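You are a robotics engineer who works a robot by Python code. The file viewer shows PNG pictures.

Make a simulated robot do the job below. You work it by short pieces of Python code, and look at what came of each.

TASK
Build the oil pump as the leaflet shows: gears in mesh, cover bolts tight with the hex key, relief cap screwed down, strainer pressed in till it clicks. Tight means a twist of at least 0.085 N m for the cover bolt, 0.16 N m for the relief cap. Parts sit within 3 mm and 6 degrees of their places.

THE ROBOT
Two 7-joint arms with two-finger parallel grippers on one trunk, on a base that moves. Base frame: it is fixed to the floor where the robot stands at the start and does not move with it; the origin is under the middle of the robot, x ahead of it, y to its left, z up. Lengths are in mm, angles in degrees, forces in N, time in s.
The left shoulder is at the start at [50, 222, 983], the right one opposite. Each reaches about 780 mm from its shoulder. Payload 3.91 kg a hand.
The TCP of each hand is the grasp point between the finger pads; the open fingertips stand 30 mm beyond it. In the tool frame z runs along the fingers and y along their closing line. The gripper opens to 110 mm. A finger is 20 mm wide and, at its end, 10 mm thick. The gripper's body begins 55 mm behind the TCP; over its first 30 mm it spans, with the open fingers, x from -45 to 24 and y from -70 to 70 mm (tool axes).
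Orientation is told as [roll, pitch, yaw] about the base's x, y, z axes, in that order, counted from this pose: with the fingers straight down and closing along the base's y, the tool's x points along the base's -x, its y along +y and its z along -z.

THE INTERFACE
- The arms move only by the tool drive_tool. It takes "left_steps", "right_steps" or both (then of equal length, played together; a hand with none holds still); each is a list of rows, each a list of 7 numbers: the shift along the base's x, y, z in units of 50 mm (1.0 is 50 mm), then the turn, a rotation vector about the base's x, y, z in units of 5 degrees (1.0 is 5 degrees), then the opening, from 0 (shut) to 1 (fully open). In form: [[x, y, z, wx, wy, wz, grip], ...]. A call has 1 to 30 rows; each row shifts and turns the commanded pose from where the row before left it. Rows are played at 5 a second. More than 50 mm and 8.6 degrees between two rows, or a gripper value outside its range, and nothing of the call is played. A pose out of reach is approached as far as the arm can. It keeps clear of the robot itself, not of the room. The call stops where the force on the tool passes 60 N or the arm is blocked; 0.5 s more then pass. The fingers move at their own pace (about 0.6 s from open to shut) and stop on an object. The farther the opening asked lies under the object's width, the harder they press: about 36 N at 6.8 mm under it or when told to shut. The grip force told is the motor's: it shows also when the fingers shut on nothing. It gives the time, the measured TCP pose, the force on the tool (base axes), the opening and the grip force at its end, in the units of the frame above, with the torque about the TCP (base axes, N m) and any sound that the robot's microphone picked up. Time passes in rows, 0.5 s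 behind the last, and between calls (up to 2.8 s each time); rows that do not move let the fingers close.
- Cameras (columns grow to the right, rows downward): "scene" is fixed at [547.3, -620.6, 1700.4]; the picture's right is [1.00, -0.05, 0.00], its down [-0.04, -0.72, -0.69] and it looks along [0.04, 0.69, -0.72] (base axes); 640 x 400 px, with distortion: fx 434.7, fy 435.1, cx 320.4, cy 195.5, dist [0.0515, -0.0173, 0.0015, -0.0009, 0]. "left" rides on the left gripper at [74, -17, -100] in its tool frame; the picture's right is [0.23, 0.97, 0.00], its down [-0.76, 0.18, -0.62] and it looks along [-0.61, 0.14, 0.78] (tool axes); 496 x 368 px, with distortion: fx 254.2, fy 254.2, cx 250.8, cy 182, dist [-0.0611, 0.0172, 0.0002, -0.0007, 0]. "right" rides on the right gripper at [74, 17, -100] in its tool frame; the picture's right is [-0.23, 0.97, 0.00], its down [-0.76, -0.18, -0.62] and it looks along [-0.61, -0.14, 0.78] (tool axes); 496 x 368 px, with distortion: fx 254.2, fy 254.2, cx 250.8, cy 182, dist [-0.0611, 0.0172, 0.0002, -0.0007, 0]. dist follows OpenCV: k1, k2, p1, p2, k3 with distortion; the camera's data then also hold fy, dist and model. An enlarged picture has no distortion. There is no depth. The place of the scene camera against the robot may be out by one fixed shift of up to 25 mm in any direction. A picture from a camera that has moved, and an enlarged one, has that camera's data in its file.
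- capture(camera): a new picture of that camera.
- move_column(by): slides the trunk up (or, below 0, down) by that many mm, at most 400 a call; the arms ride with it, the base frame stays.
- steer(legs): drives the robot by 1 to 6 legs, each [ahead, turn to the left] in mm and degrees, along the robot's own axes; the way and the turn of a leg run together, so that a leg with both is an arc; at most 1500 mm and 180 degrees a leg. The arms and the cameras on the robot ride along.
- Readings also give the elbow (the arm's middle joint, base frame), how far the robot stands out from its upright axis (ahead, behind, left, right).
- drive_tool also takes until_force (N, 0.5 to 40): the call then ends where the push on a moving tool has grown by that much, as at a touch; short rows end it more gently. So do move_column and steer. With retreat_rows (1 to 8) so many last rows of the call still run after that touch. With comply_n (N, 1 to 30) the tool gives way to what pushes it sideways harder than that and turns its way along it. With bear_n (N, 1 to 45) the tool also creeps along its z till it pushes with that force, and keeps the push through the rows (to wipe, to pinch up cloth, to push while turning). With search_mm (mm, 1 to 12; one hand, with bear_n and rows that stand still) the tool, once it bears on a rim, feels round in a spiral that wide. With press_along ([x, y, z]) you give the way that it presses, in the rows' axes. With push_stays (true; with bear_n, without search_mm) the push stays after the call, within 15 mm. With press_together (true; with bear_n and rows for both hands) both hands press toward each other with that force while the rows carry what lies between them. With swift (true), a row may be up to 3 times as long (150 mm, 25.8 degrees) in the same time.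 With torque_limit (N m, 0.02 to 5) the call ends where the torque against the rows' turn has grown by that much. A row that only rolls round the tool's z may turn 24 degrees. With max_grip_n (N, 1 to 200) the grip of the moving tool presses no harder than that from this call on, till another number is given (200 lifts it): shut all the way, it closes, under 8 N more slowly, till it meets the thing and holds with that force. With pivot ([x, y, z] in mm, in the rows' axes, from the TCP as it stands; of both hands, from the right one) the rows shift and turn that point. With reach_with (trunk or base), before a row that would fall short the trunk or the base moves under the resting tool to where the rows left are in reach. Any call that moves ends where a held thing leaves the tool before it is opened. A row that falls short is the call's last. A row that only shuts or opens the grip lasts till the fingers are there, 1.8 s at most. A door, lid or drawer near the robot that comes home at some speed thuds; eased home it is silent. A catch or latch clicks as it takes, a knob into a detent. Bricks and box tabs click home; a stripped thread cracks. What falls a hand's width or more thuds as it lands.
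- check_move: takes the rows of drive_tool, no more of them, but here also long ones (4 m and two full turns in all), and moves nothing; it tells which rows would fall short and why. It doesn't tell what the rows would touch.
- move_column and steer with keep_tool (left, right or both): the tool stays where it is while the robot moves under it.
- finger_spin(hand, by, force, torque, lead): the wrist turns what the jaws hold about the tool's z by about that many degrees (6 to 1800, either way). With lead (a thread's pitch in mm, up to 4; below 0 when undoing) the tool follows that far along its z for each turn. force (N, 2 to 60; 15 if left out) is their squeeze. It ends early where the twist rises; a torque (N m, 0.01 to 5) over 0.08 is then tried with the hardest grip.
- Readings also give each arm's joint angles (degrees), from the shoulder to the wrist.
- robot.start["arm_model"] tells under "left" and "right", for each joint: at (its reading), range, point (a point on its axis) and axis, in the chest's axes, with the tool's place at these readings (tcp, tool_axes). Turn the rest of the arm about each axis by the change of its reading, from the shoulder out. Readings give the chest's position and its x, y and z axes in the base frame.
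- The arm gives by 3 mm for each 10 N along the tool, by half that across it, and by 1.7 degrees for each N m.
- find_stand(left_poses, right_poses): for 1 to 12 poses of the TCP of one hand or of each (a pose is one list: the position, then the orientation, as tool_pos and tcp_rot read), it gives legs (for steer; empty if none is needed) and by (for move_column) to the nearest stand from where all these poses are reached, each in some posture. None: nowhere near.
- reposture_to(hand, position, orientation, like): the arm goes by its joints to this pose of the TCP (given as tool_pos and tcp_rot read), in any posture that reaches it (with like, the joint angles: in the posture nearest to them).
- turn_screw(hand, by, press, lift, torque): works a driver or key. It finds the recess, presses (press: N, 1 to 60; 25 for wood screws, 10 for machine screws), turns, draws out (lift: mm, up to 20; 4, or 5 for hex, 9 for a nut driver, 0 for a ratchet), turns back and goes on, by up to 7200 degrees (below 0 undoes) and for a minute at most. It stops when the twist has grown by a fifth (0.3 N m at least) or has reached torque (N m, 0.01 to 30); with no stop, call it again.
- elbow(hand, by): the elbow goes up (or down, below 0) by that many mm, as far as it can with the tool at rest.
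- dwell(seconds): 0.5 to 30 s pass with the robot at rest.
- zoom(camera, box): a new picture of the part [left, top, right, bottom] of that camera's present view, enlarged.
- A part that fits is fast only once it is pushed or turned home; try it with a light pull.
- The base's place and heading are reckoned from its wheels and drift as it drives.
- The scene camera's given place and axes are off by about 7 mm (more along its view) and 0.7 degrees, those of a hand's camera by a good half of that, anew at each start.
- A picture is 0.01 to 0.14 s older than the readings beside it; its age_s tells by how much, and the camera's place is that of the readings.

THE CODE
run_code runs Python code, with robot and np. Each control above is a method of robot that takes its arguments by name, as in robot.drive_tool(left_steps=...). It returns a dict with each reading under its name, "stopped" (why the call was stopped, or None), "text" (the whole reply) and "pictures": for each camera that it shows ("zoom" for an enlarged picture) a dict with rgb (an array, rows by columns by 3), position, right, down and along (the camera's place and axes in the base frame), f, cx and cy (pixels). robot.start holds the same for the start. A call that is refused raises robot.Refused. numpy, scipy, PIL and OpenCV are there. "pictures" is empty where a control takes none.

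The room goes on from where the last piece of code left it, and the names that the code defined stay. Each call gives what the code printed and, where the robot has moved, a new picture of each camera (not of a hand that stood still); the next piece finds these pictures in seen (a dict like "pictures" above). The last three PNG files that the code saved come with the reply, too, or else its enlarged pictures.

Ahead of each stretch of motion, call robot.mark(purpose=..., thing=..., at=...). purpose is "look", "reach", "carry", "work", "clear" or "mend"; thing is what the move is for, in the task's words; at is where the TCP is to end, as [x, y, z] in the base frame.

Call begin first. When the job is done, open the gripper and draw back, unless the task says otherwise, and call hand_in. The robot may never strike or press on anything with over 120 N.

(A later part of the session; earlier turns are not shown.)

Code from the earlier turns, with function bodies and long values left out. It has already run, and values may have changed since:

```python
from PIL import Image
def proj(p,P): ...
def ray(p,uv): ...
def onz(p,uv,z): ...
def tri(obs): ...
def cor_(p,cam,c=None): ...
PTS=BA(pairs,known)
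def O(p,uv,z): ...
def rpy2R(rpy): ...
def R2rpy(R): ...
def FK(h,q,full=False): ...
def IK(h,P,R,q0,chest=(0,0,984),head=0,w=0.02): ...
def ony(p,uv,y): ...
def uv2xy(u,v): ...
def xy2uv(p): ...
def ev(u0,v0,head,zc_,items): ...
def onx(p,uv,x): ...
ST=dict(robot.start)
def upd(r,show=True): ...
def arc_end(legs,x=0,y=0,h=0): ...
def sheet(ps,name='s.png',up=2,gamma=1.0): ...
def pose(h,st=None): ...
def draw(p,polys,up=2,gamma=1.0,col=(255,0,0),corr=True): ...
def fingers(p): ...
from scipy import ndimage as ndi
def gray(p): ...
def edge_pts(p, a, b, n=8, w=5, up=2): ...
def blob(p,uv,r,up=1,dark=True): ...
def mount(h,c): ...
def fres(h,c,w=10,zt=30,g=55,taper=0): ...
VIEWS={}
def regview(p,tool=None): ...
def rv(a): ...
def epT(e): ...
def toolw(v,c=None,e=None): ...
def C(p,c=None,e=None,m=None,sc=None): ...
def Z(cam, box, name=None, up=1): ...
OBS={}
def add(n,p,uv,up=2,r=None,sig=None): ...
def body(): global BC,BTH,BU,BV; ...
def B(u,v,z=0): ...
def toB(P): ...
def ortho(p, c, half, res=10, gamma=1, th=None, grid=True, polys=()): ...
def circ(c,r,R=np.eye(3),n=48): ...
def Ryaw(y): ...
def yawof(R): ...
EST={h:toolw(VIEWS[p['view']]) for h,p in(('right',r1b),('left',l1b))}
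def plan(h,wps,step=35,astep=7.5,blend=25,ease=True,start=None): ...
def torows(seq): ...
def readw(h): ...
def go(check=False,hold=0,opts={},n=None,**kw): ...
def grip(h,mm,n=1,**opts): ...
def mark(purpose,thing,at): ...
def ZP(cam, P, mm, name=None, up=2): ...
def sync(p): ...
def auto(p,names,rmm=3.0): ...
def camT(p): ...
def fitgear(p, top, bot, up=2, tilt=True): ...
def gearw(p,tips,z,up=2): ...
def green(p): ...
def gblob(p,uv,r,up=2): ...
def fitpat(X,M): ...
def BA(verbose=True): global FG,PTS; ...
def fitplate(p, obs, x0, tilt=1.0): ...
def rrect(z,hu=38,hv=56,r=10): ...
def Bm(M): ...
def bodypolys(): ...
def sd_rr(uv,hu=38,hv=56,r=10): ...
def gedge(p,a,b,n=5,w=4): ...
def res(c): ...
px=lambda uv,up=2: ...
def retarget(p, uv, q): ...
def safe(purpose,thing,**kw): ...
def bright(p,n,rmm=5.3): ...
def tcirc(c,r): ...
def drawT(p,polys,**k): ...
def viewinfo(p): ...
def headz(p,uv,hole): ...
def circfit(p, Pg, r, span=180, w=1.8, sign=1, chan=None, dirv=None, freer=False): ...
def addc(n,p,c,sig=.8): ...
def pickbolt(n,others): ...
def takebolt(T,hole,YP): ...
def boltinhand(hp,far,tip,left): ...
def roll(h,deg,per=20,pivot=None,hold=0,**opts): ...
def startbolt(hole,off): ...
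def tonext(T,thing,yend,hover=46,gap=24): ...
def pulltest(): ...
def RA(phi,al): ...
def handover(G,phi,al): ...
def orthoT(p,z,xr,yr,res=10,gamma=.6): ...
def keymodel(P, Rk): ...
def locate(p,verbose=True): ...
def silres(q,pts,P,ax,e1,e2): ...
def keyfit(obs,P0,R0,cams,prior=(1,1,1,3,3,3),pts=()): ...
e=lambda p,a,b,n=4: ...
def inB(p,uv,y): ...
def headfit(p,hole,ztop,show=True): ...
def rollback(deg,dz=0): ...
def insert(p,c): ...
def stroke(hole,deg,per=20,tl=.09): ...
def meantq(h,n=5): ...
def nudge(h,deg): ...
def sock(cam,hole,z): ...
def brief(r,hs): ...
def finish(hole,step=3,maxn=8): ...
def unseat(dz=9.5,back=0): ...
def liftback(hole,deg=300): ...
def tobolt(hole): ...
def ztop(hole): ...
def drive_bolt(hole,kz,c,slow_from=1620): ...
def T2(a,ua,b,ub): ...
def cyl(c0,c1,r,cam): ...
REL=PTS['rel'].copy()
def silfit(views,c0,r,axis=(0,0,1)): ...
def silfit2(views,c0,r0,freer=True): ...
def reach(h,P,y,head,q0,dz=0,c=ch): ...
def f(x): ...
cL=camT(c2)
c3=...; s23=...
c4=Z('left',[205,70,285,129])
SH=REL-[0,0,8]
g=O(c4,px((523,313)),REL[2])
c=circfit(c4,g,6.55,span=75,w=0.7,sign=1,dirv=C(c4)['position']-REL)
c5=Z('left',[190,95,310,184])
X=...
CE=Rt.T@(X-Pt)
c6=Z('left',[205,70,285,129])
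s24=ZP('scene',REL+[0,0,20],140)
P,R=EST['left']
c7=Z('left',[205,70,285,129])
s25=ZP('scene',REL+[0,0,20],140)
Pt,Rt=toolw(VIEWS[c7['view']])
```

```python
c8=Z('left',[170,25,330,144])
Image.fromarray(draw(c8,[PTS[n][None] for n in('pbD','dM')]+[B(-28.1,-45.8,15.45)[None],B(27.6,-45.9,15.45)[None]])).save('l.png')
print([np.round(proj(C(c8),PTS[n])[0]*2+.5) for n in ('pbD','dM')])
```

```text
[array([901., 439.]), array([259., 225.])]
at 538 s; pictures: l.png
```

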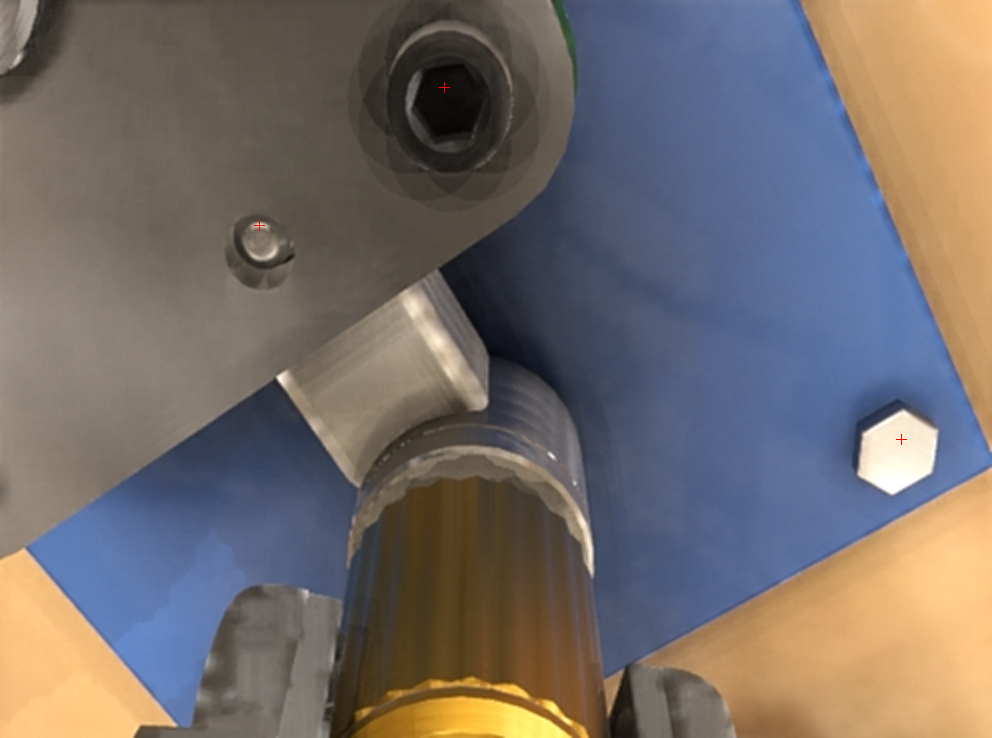

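```python
PTS['tD']=B(27.5,-45.8,15.45); PTS['tA']=B(-28.05,-45.8,15.45)
add('pbD',c8,(897,451)); add('dM',c8,(260,243)); add('tD',c8,(447,105))
locate(c8)
Pt,Rt=toolw(VIEWS[c7['view']]); print(Pt+Rt@CE-REL)
Image.fromarray(draw(c7,[circ(SH,14),circ(SH-[0,0,.7],14.6)])).save('l.png')
```

```text
located B [ -0.43 -91.94  44.74] rpy [  -0.01   -0.1  -125.17] vs est [-0.45  0.66  0.82] c [ 0.35  1.25 -0.16  0.01 -0.05  0.04] res 1.531026551481097
[-0.08 -0.03  0.11]
at 538 s; pictures: l.png
```

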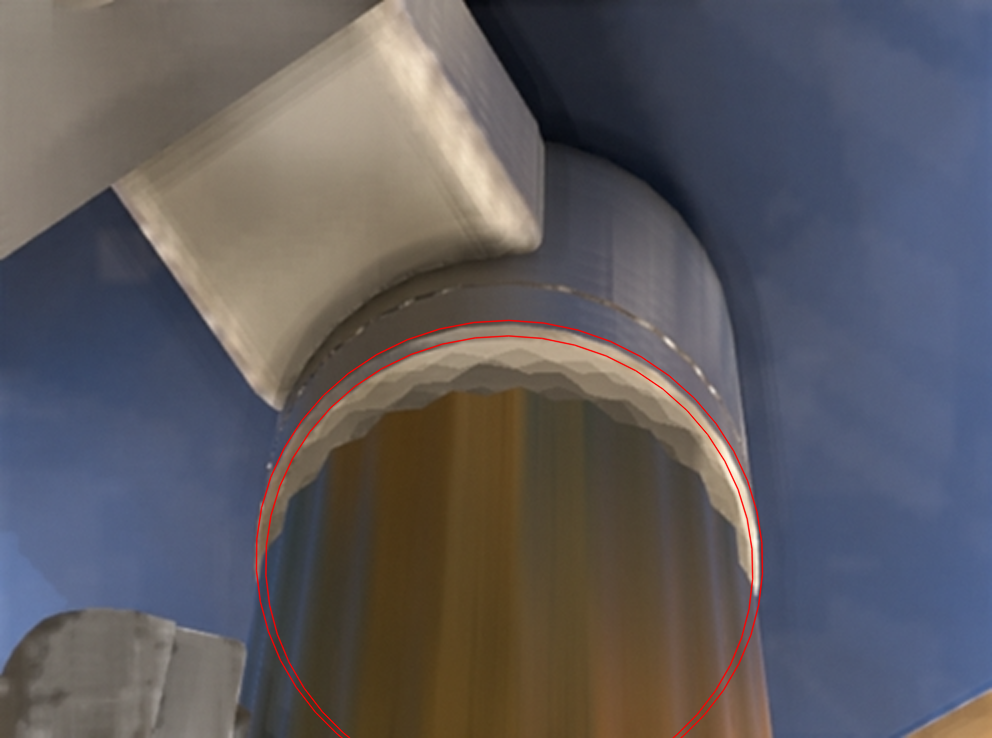

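```python
mark('work','relief cap',EST['left'][0]-[0,0,8])
r=roll('left',310,per=20,bear_n=5,torque_limit=0.15)
print(ST['left_torque'],ST['left_joint angles'])
s26=ZP('scene',REL+[0,0,20],140)
Image.fromarray(draw(s26,[circ(REL+[0,0,dz],14.2) for dz in (0,-4,-8)])).save('s.png')
c9=Z('left',[205,70,285,129],'l.png',2)
```

```text
t 541.9 l B [  0.2 -92.5  41.5] rpy [ -0.    0.1 -75.1] gap 26.4 F [-0.6, -5.4, 4.0] Tz 0.05 j7 -157.2  
[-0.02, -0.01, 0.05] [85.7, 27.0, -89.7, 91.8, -93.8, 88.6, -157.2]
at 542 s; pictures: scene, left, s.png, l.png
```

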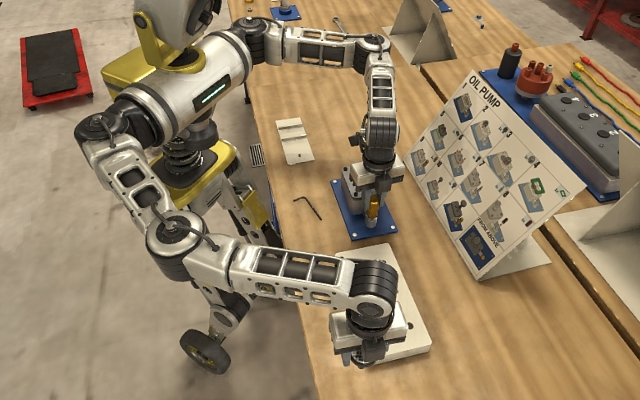

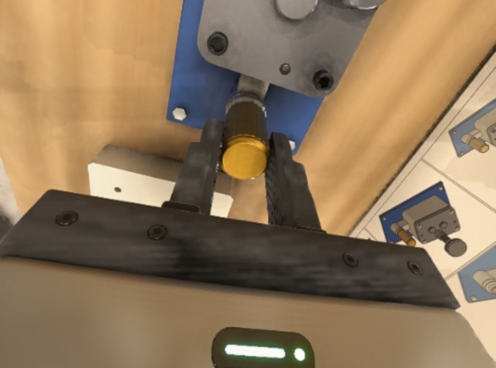

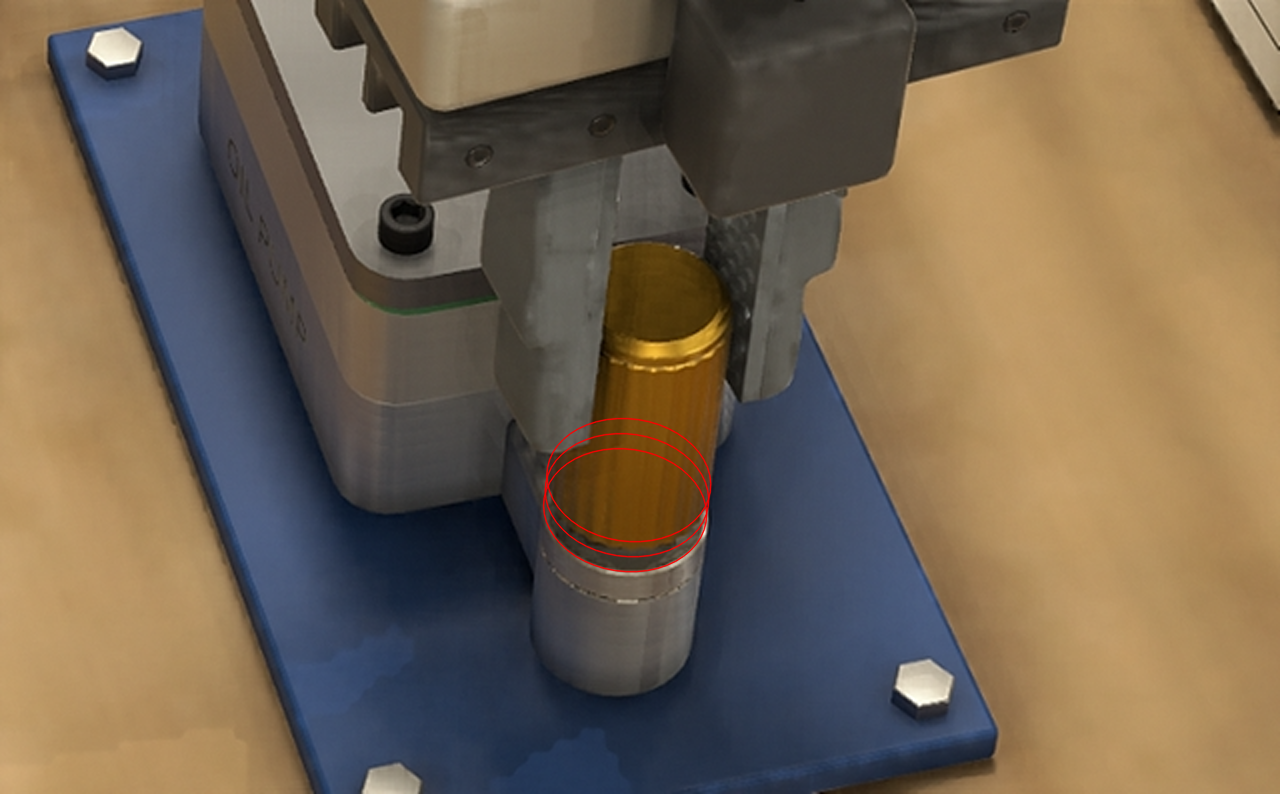

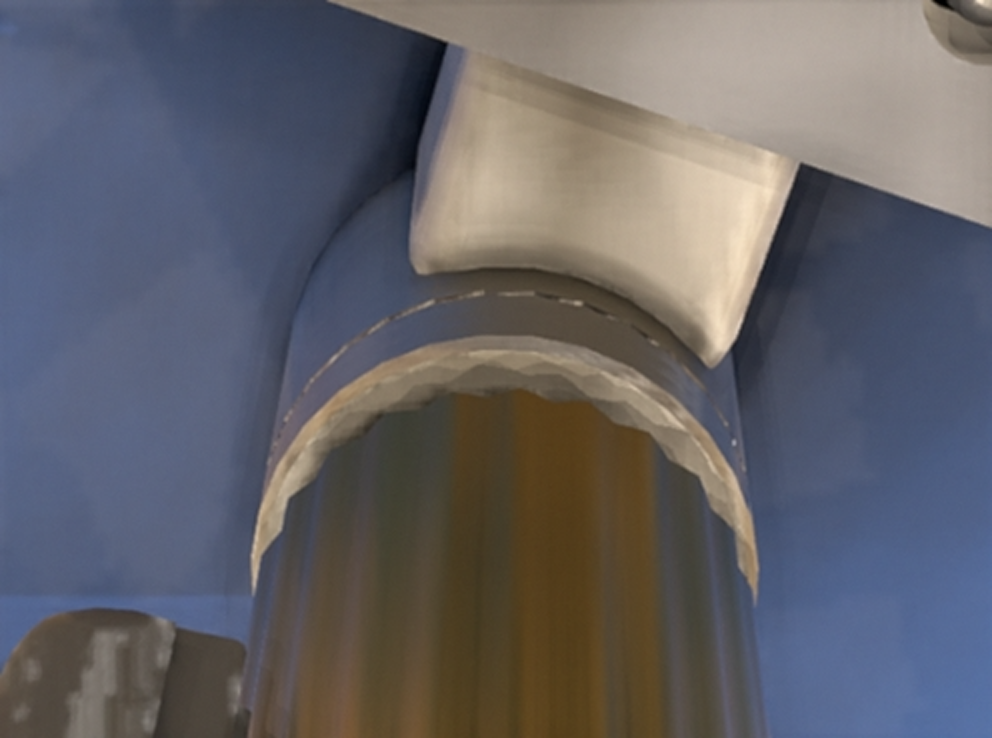

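```python
CT=[310]
def capback(deg=310,d=(0,0,0)):
    grip('left',35)
    P,R=EST['left']; y=yawof(R); n=int(np.ceil(deg/100))
    go(left=[(P+np.array(d)*(i+1)/n,rv([0,0,deg*(i+1)/n])@R,35) for i in range(n)],astep=22,blend=0,opts=dict(swift=True))
def captop(name='l.png'):
    p=Z('left',[190,95,310,184]); q=camT(p); g=ndi.gaussian_filter(gray(p),1.0)
    s=ZP('scene',REL+[0,0,20],140)
    Image.fromarray(draw(s,[circ(REL+[0,0,dz],14.2) for dz in (-4,-8)])).save('s.png')
    return p
capback(310,(0,-0.5,0))
c10=captop()
Image.fromarray(drawT(c10,[circ([0,0,7],11.55),circ([0,0,57],14.2)])).save('l.png')
```

```text
t 543.3 l B [  0.2 -92.5  41.5] rpy [ -0.1   0.2 -75.3] gap 35.1 F [-0.2, -0.3, -0.4] Tz -0.03 j7 -157.4  
t 547.0 l B [ -0.  -90.8  40.9] rpy [   0.     0.3 -124.8] gap 35.1 F [-0.5, 0.9, 0.2] Tz 0.01 j7 152.3
at 547 s; pictures: scene, left, s.png, l.png
```

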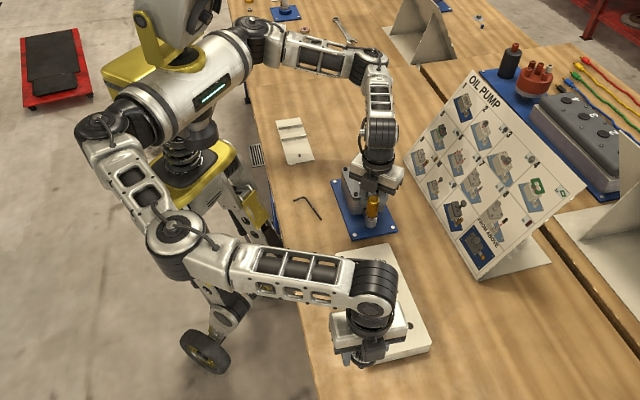

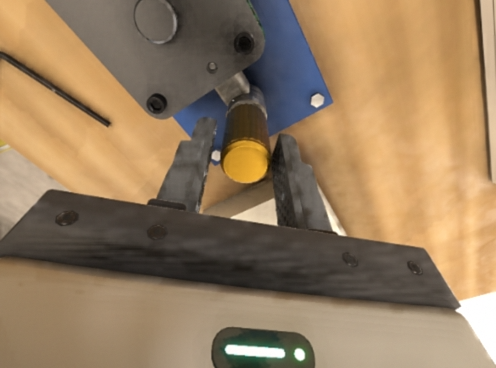

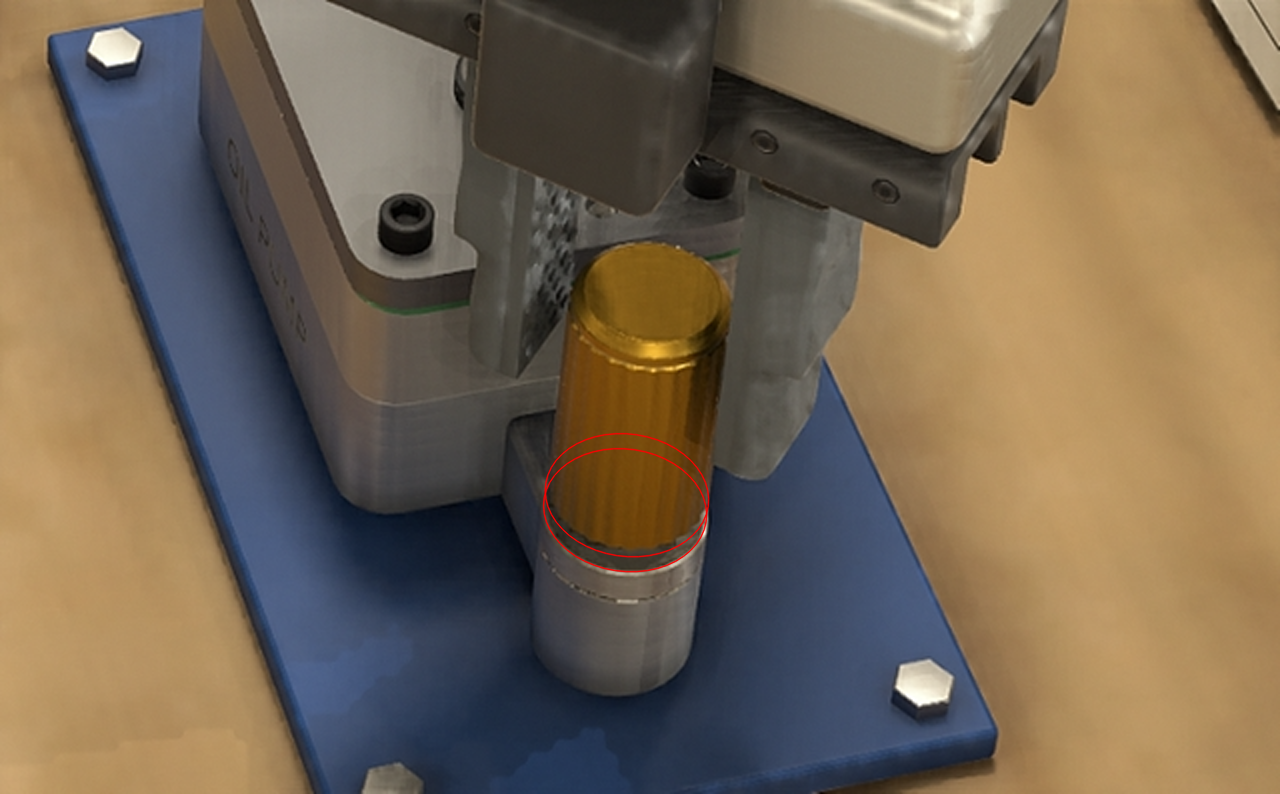

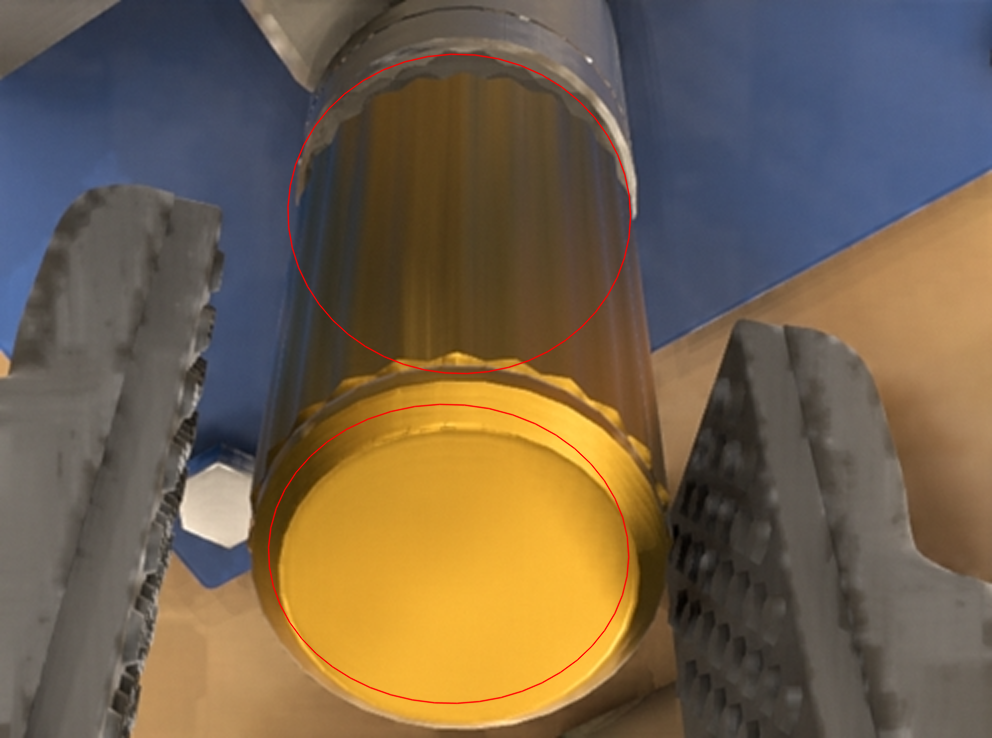

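```python
def capturn(deg=310,d=None,tl=0.15,per=22):
    P,R=EST['left']
    if d is not None: go(left=[(P+np.array(d),R,31)],n=1)
    grip('left',0)
    j0=ST['left_joint angles'][6]
    r=roll('left',deg,per=per,bear_n=3,torque_limit=tl)
    CT.append(j0-ST['left_joint angles'][6]); print('turned',np.round(CT),ST['left_torque']); return r
r=capturn(310,(-0.1,-0.6,0))
s=ZP('scene',REL+[0,0,20],140)
Image.fromarray(draw(s,[circ(REL+[0,0,dz],14.2) for dz in (-4,-8)])).save('s.png')
c11=Z('left',[205,70,285,129],'l.png',2)
```

```text
t 547.8 l B [ -0.3 -91.7  41.2] rpy [   0.     0.3 -124.8] gap 31.2 F [0.1, -0.8, -0.4] Tz -0.01 j7 152.4  
t 548.4 l B [  0.  -92.1  41.2] rpy [   0.1    0.3 -124.7] gap 26.2 F [1.3, -0.6, -0.1] Tz -0.02 j7 152.3  
t 551.9 l B [ -0.2 -91.6  39. ] rpy [ -0.   -0.1 -75. ] gap 26.2 F [0.6, -1.3, 3.5] Tz 0.0 j7 -157.1  
turned [310. 309.] [-0.06, 0.02, 0.0]
at 552 s; pictures: scene, left, s.png, l.png
```

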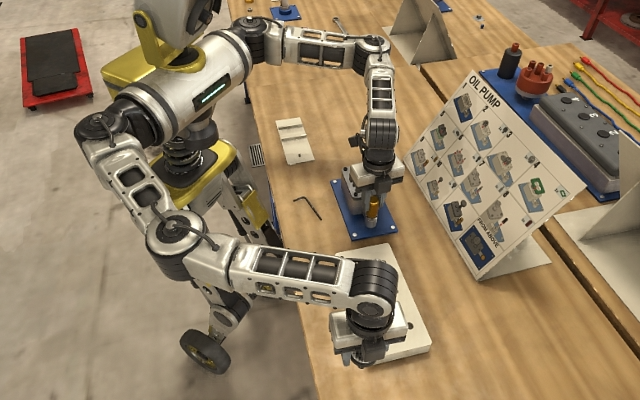

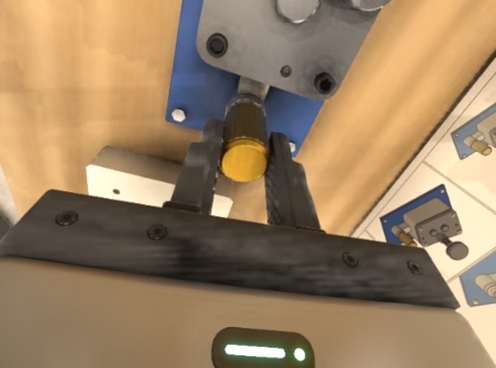

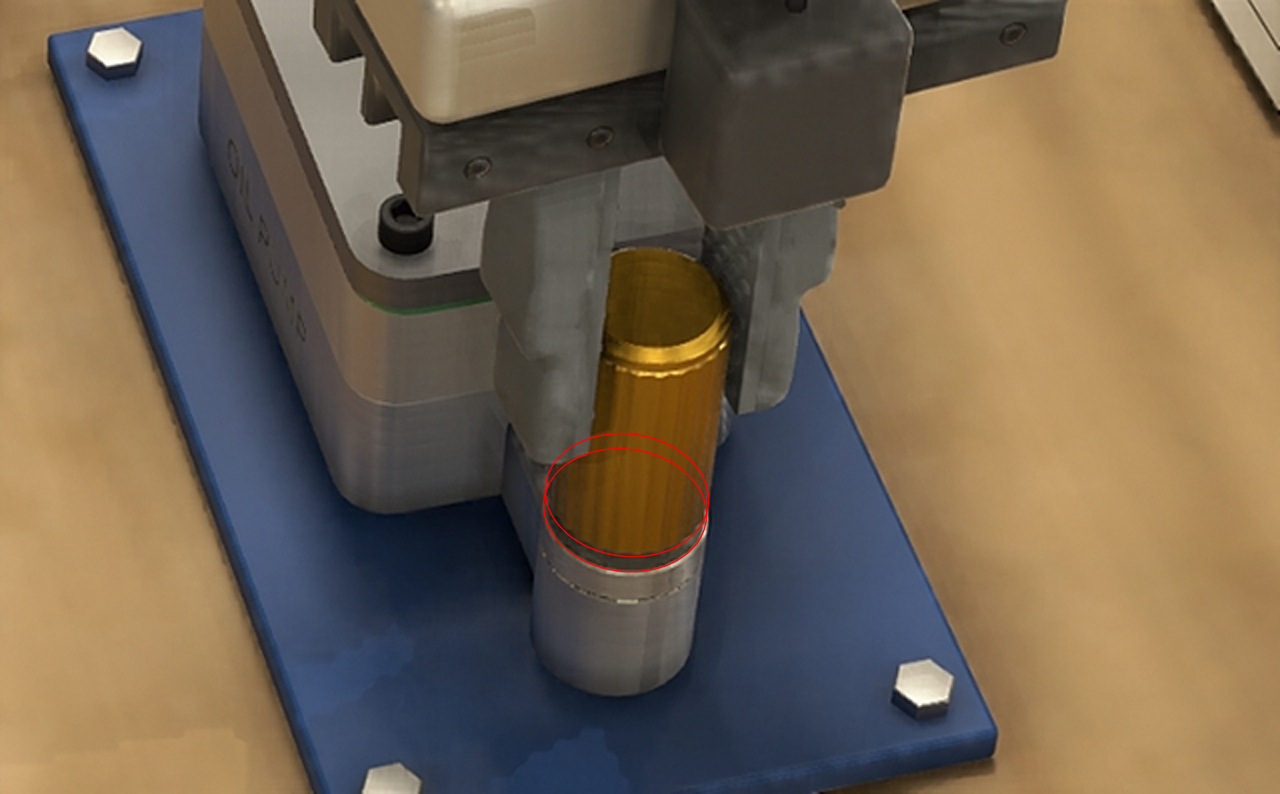

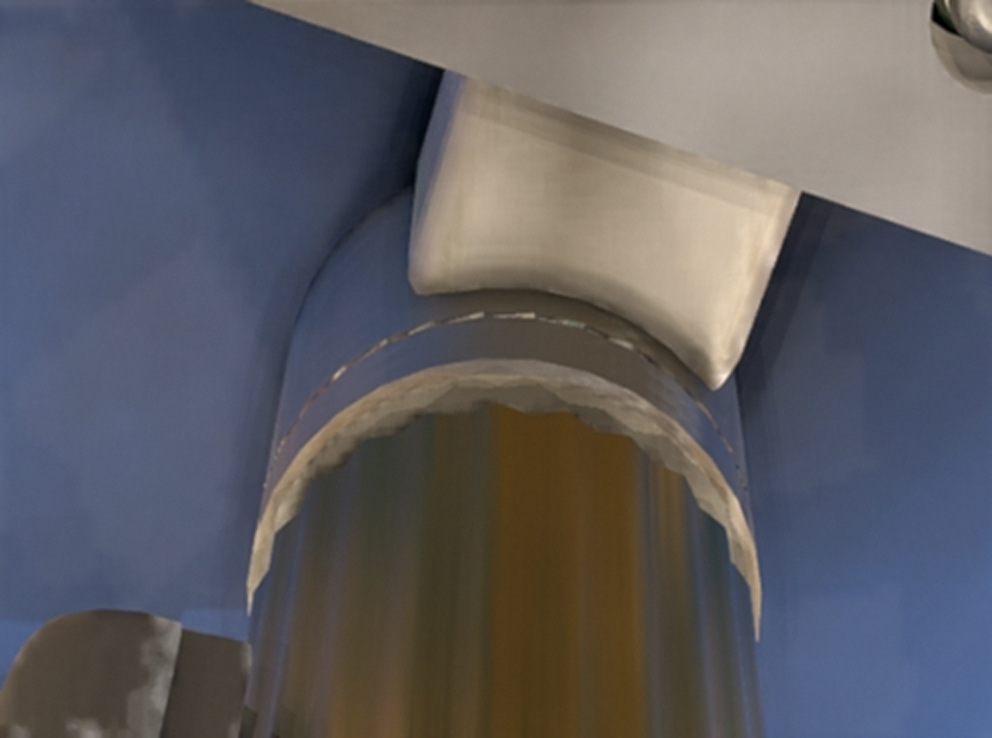

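```python
for i in range(3):
    capback(310,(0,0,1.5))
    r=capturn(310)
    F=np.array(ST['left_wrist_force'])
    if r['stopped'] or np.linalg.norm(F[:2])>6: break
s=ZP('scene',REL+[0,0,20],140)
Image.fromarray(draw(s,[circ(REL+[0,0,dz],14.2) for dz in (-8,)])).save('s.png')
c11=Z('left',[205,70,285,129],'l.png',2)
```

```text
t 552.4 l B [  1.2 -91.4  37.6] rpy [  0.    0.1 -75.2] gap 34.6 F [-0.3, -1.0, 0.7] Tz -0.01 j7 -157.3  
t 556.0 l B [  0.8 -91.4  39.2] rpy [   0.2    0.1 -124.8] gap 34.6 F [0.3, 0.9, 0.3] Tz 0.02 j7 152.0  
t 556.6 l B [  1.1 -91.9  39.2] rpy [   0.3    0.3 -124.7] gap 27.0 F [1.6, 0.0, 0.4] Tz -0.01 j7 152.1  
t 560.1 l B [ -0.3 -91.7  38.1] rpy [  0.1  -0.2 -74.8] gap 27.0 F [-0.1, -0.4, 2.5] Tz 0.0 j7 -156.8  
turned [310. 309. 309.] [-0.16, 0.12, 0.0]
t 560.6 l B [  0.6 -90.5  36.6] rpy [  0.5  -0.3 -75. ] gap 35.5 F [0.2, 0.6, -0.6] Tz -0.04 j7 -156.6  
t 564.3 l B [ -0.1 -89.9  40.2] rpy [   0.6   -0.2 -124.7] gap 35.5 F [-0.2, 0.4, 0.1] Tz 0.01 j7 152.1  
t 565.0 l B [ -0.1 -90.2  38.6] rpy [   0.5   -0.3 -124.7] gap 26.3 F [1.6, -2.9, -0.2] Tz -0.01 j7 151.9  
t 568.6 l B [  1.2 -91.5  36.9] rpy [ -0.2  -0.5 -75.2] gap 26.0 F [-1.5, -1.8, 2.5] Tz 0.0 j7 -157.2  
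turned [310. 309. 309. 309.] [0.08, 0.04, 0.0]
t 569.3 l B [  1.1 -91.5  35.4] rpy [ -0.1  -0.3 -75. ] gap 35.2 F [-0.3, 0.9, -0.4] Tz 0.0 j7 -157.1  
t 572.9 l B [  0.3 -91.1  38.3] rpy [  -0.1   -0.6 -124.6] gap 35.2 F [0.4, 0.3, 1.4] Tz 0.02 j7 151.2  
t 573.4 l B [  0.6 -91.5  38.3] rpy [   0.    -0.6 -124.5] gap 26.0 F [1.7, -0.2, -1.0] Tz 0.02 j7 151.3  
t 576.0 l B [ -0.5 -90.7  37.2] rpy [ 0.   0.7 43.2] gap 25.7 F [1.0, -1.1, -0.1] Tz -0.22 j7 -39.6 stopped in row 11 (left hand): the torque grew by the amount asked; the com 
turned [310. 309. 309. 309. 191.] [0.01, 0.05, -0.22]
at 576 s; pictures: scene, left, s.png, l.png
```

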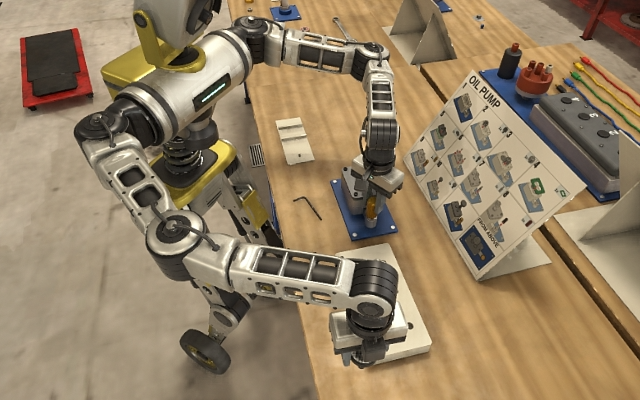

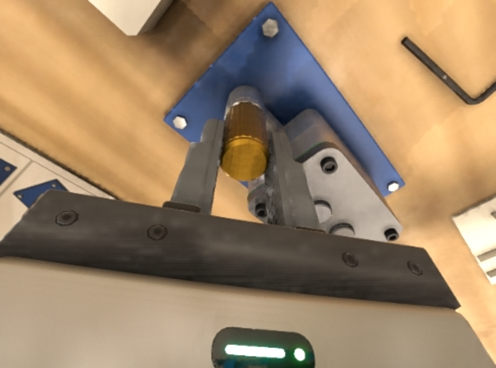

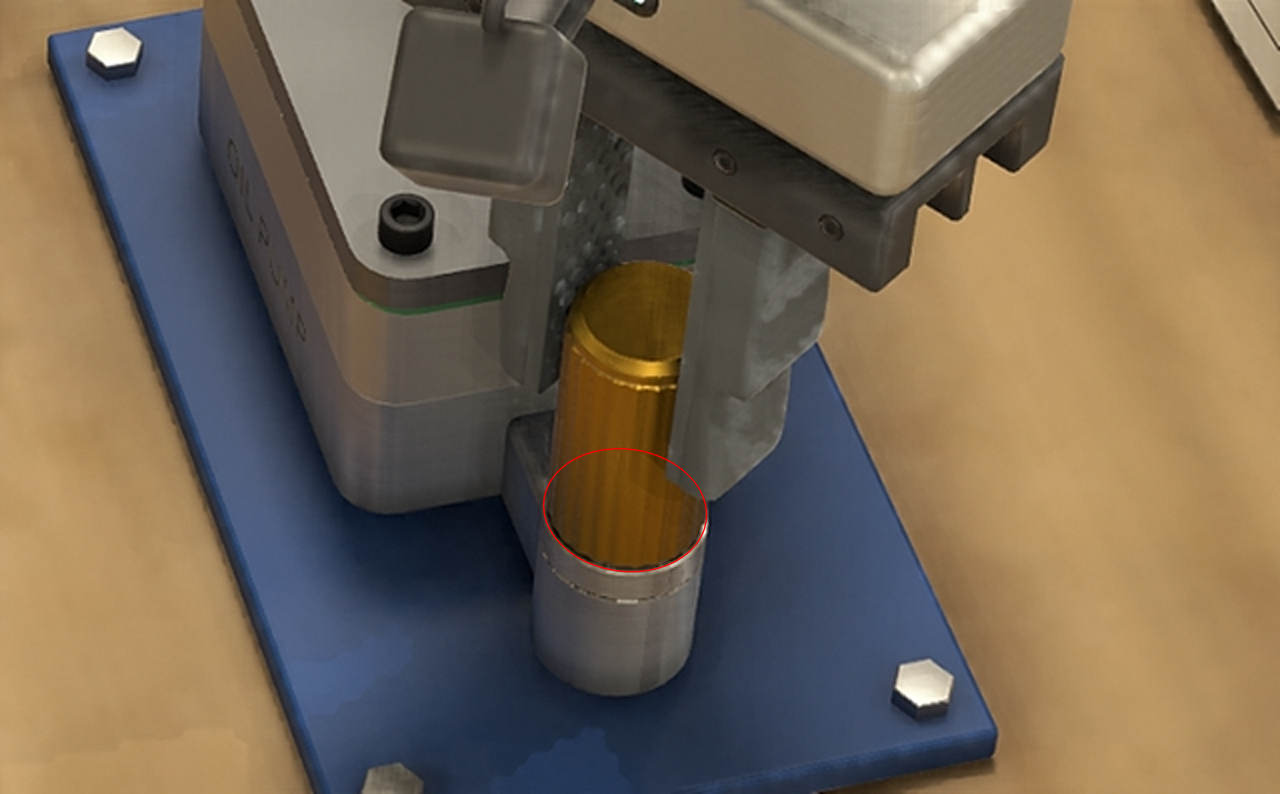

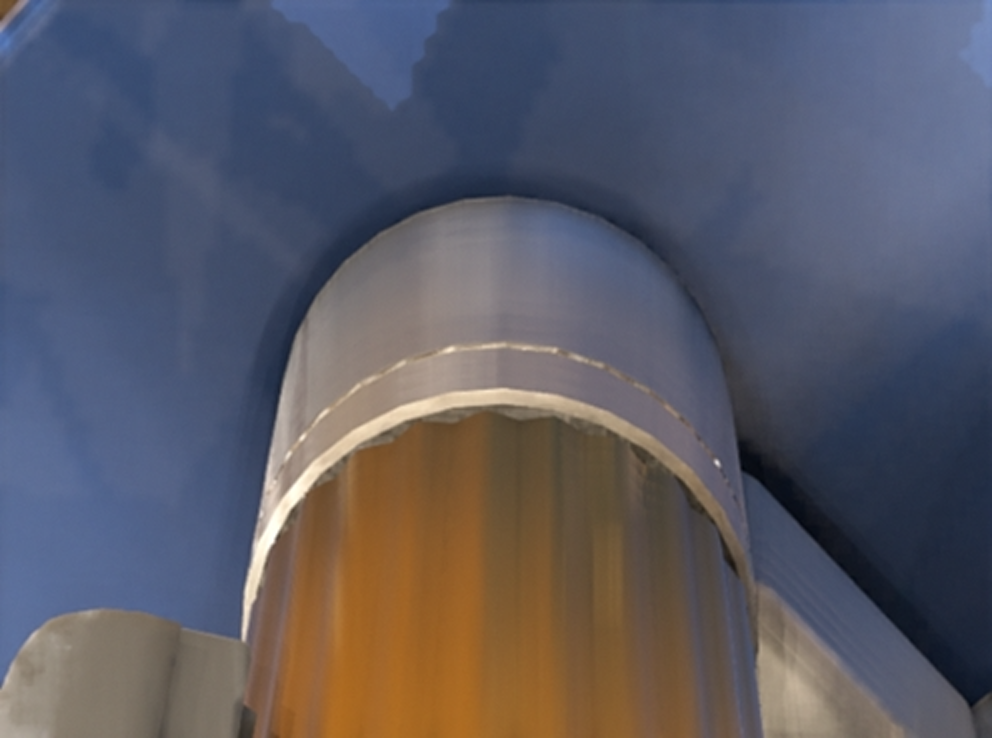

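```python
print(r['text'])
m=meantq('left',2)
```

```text
time: 576.0
left_tool_pos: [715.4, 51.3, 949.6]
left_tcp_rot: [0.0, 0.7, 44.6]
left_wrist_force: [1.0, -1.1, -0.1]
left_torque: [0.01, 0.05, -0.22]
left_finger_gap: 25.7
left_grasp_force: 27.8
left_joint angles: [80.2, 27.1, -83.5, 91.8, -98.2, 91.6, -39.6]
left_elbow: [725.3, 343.1, 1130.5]
right_tool_pos: [649.8, -327.3, 993.8]
right_tcp_rot: [-0.2, 0.1, -81.0]
right_wrist_force: [0.7, 0.7, -0.4]
right_torque: [0.0, 0.03, 0.03]
right_finger_gap: 47.9
right_grasp_force: 35.9
right_joint angles: [89.0, 26.1, -85.0, 43.3, -93.8, 92.7, -113.6]
right_elbow: [375.5, -239.0, 1174.8]
left joints allow a turn about the tool's z of: [130.0, -220.0]
trunk travel left (down, up): [-417.0, 65.0]
robot x, y, heading: [275.2, 217.7, -31.5]
stands out: [665.0, 293.0, 403.0, 394.0]
chest position: [275.8, 220.6, 1174.0]
chest axes: [[0.8505, -0.5259, -0.0001], [0.5259, 0.8505, 0.0001], [0.0001, -0.0001, 1.0]]
stopped in row 11 (left hand): the torque grew by the amount asked; the commanded pose is now the measured one
torque [-0.22, -0.23, -0.24] mean -0.23 j7 -39.5
at 577 s; pictures: scene
```

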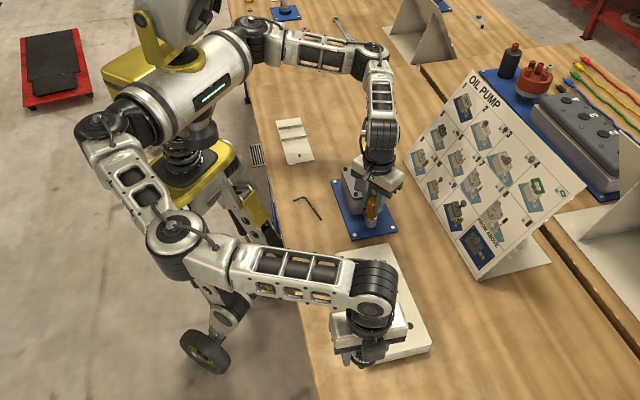

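```python
for i in range(8):
    nudge('left',2.0); t1=ST['left_torque'][2]
    print('nudge',i,'Tz',t1,'F',ST['left_wrist_force'],'j7',ST['left_joint angles'][6],'yaw',ST['left_tcp_rot'][2],'gap',ST['left_finger_gap'])
    if t1>=.21:
        m=meantq('left',1)
        if m>=.21: break
```

```text
nudge 0 Tz 0.26 F [-1.1, 0.0, 0.6] j7 -40.5 yaw 43.8 gap 25.7
torque [0.26, 0.28] mean 0.27 j7 -40.6
at 578 s; pictures: scene
```

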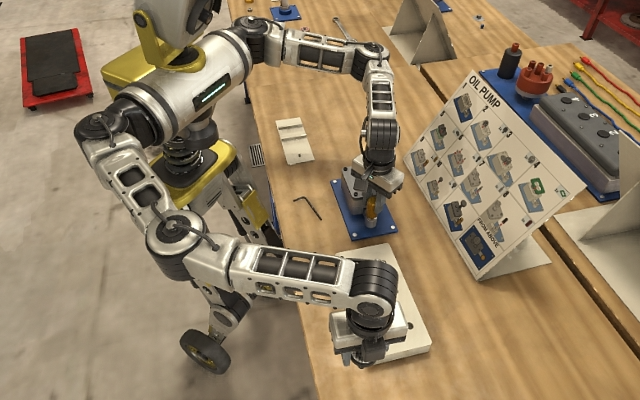

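```python
P,R=EST['left']
mark('clear','relief cap',P+[0,0,70])
grip('left',36)
go(left=[(P+[0,0,35],R,38),(P+[0,0,75],R,44)],step=22)
s=ZP('scene',REL+[0,0,20],140,'s.png')
c12=Z('left',[170,25,330,144],'l.png',2)
BOSS=PTS['boss'].copy(); print(toB(BOSS))
for y in (-70,-90):
    kw=dict(left=[(B(40,100,140),60,50),(B(60,280,130),80,60)],right=[(B(-90,-300,125),-78,0),(BOSS+[0,-40,108],y,0),(BOSS+[0,0,82],y,0)])
    go(check=True,**kw)
    go(check=True,left=kw['left'],right=kw['right']+[(BOSS+[0,0,50],y,0)])
```

```text
t 578.5 l B [ -0.5 -90.7  37.2] rpy [-0.1  0.8 41.9] gap 35.6 F [0.7, 0.0, 0.3] Tz 0.01 j7 -41.0  
t 579.9 l B [ -0.9 -92.  112.7] rpy [-0.2  0.8 41.8] gap 43.8 F [0.1, -0.4, -0.7] Tz 0.0 j7 -40.2  
[23.18 -0.69 22.88]
16 rows: every row is in reach
17 rows: every row is in reach
16 rows: every row is in reach
17 rows: every row is in reach
at 580 s; pictures: scene, left, s.png, l.png
```

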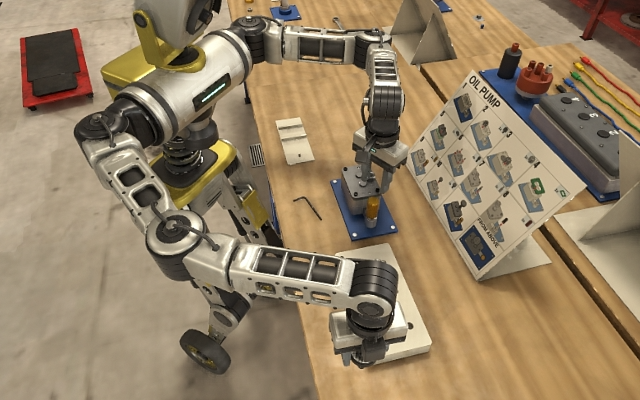

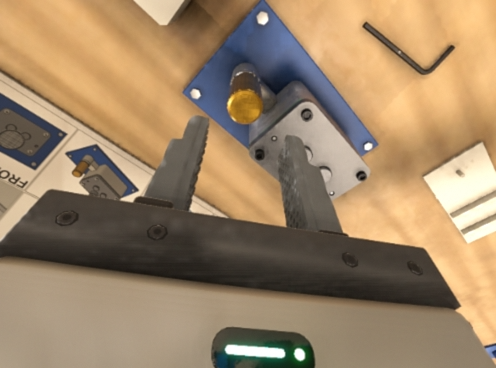

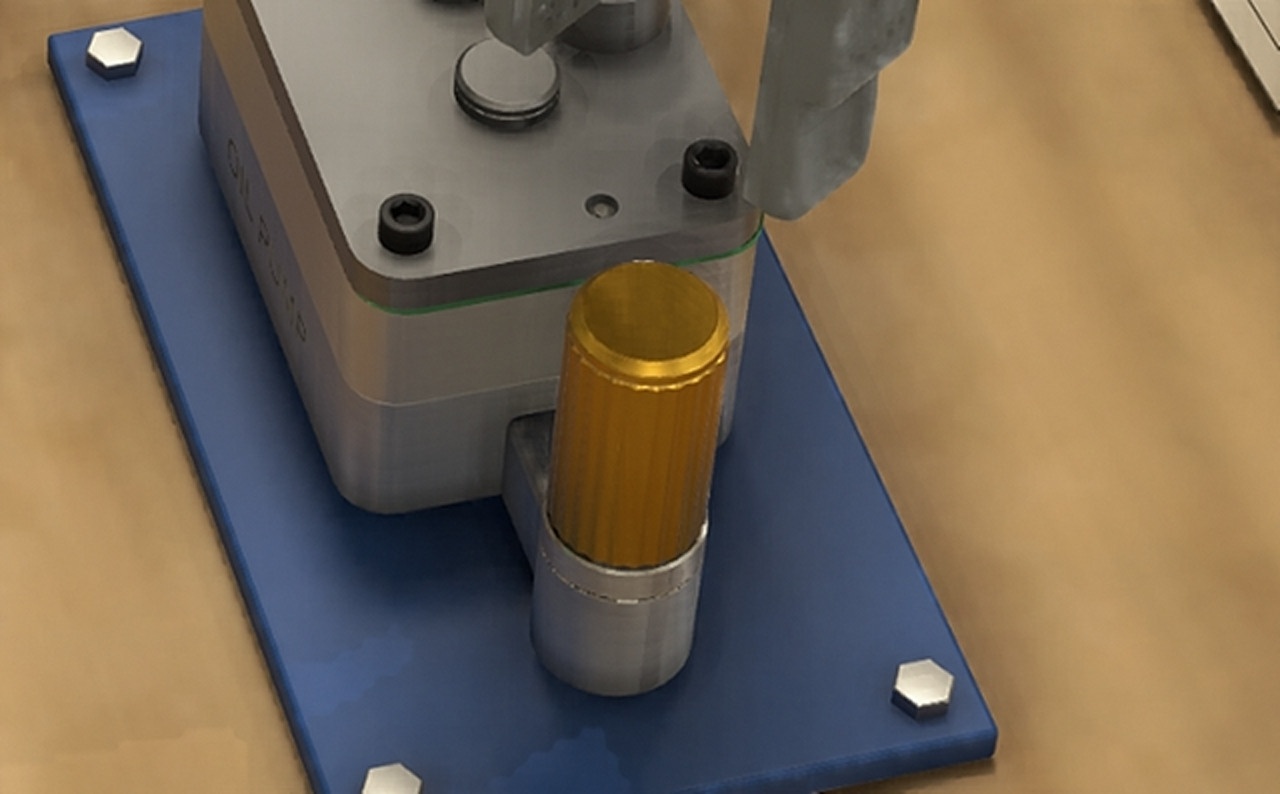

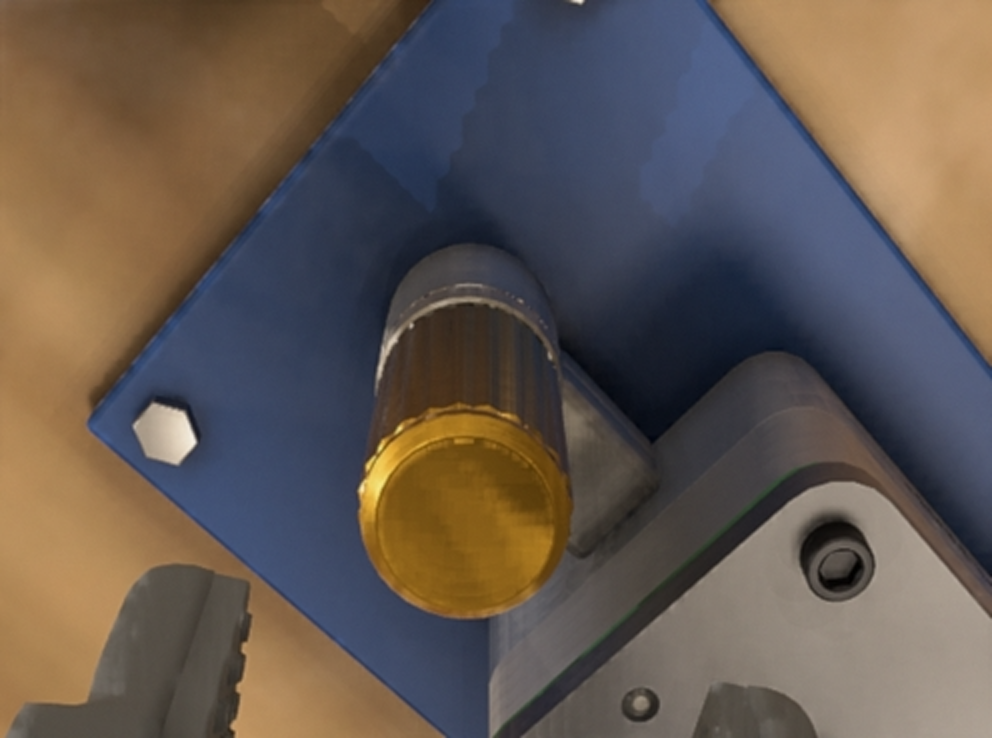

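```python
sb=Z('scene',[330,155,400,199])
HH={'A':(-28.05,-45.8),'B':(-28.05,45.9),'C':(27.7,45.8),'D':(27.6,-45.9)}
pol=[]
for k,uv in HH.items(): pol+=[circ(B(*uv,15.45),5)]
Image.fromarray(draw(sb,pol)).save('s.png')
lb=ZP('left',B(-28,46,14),30,'l.png'); la=ZP('left',B(-28,-46,14),30,'l2.png')
```

```text
at 580 s; pictures: s.png, l.png, l2.png
```

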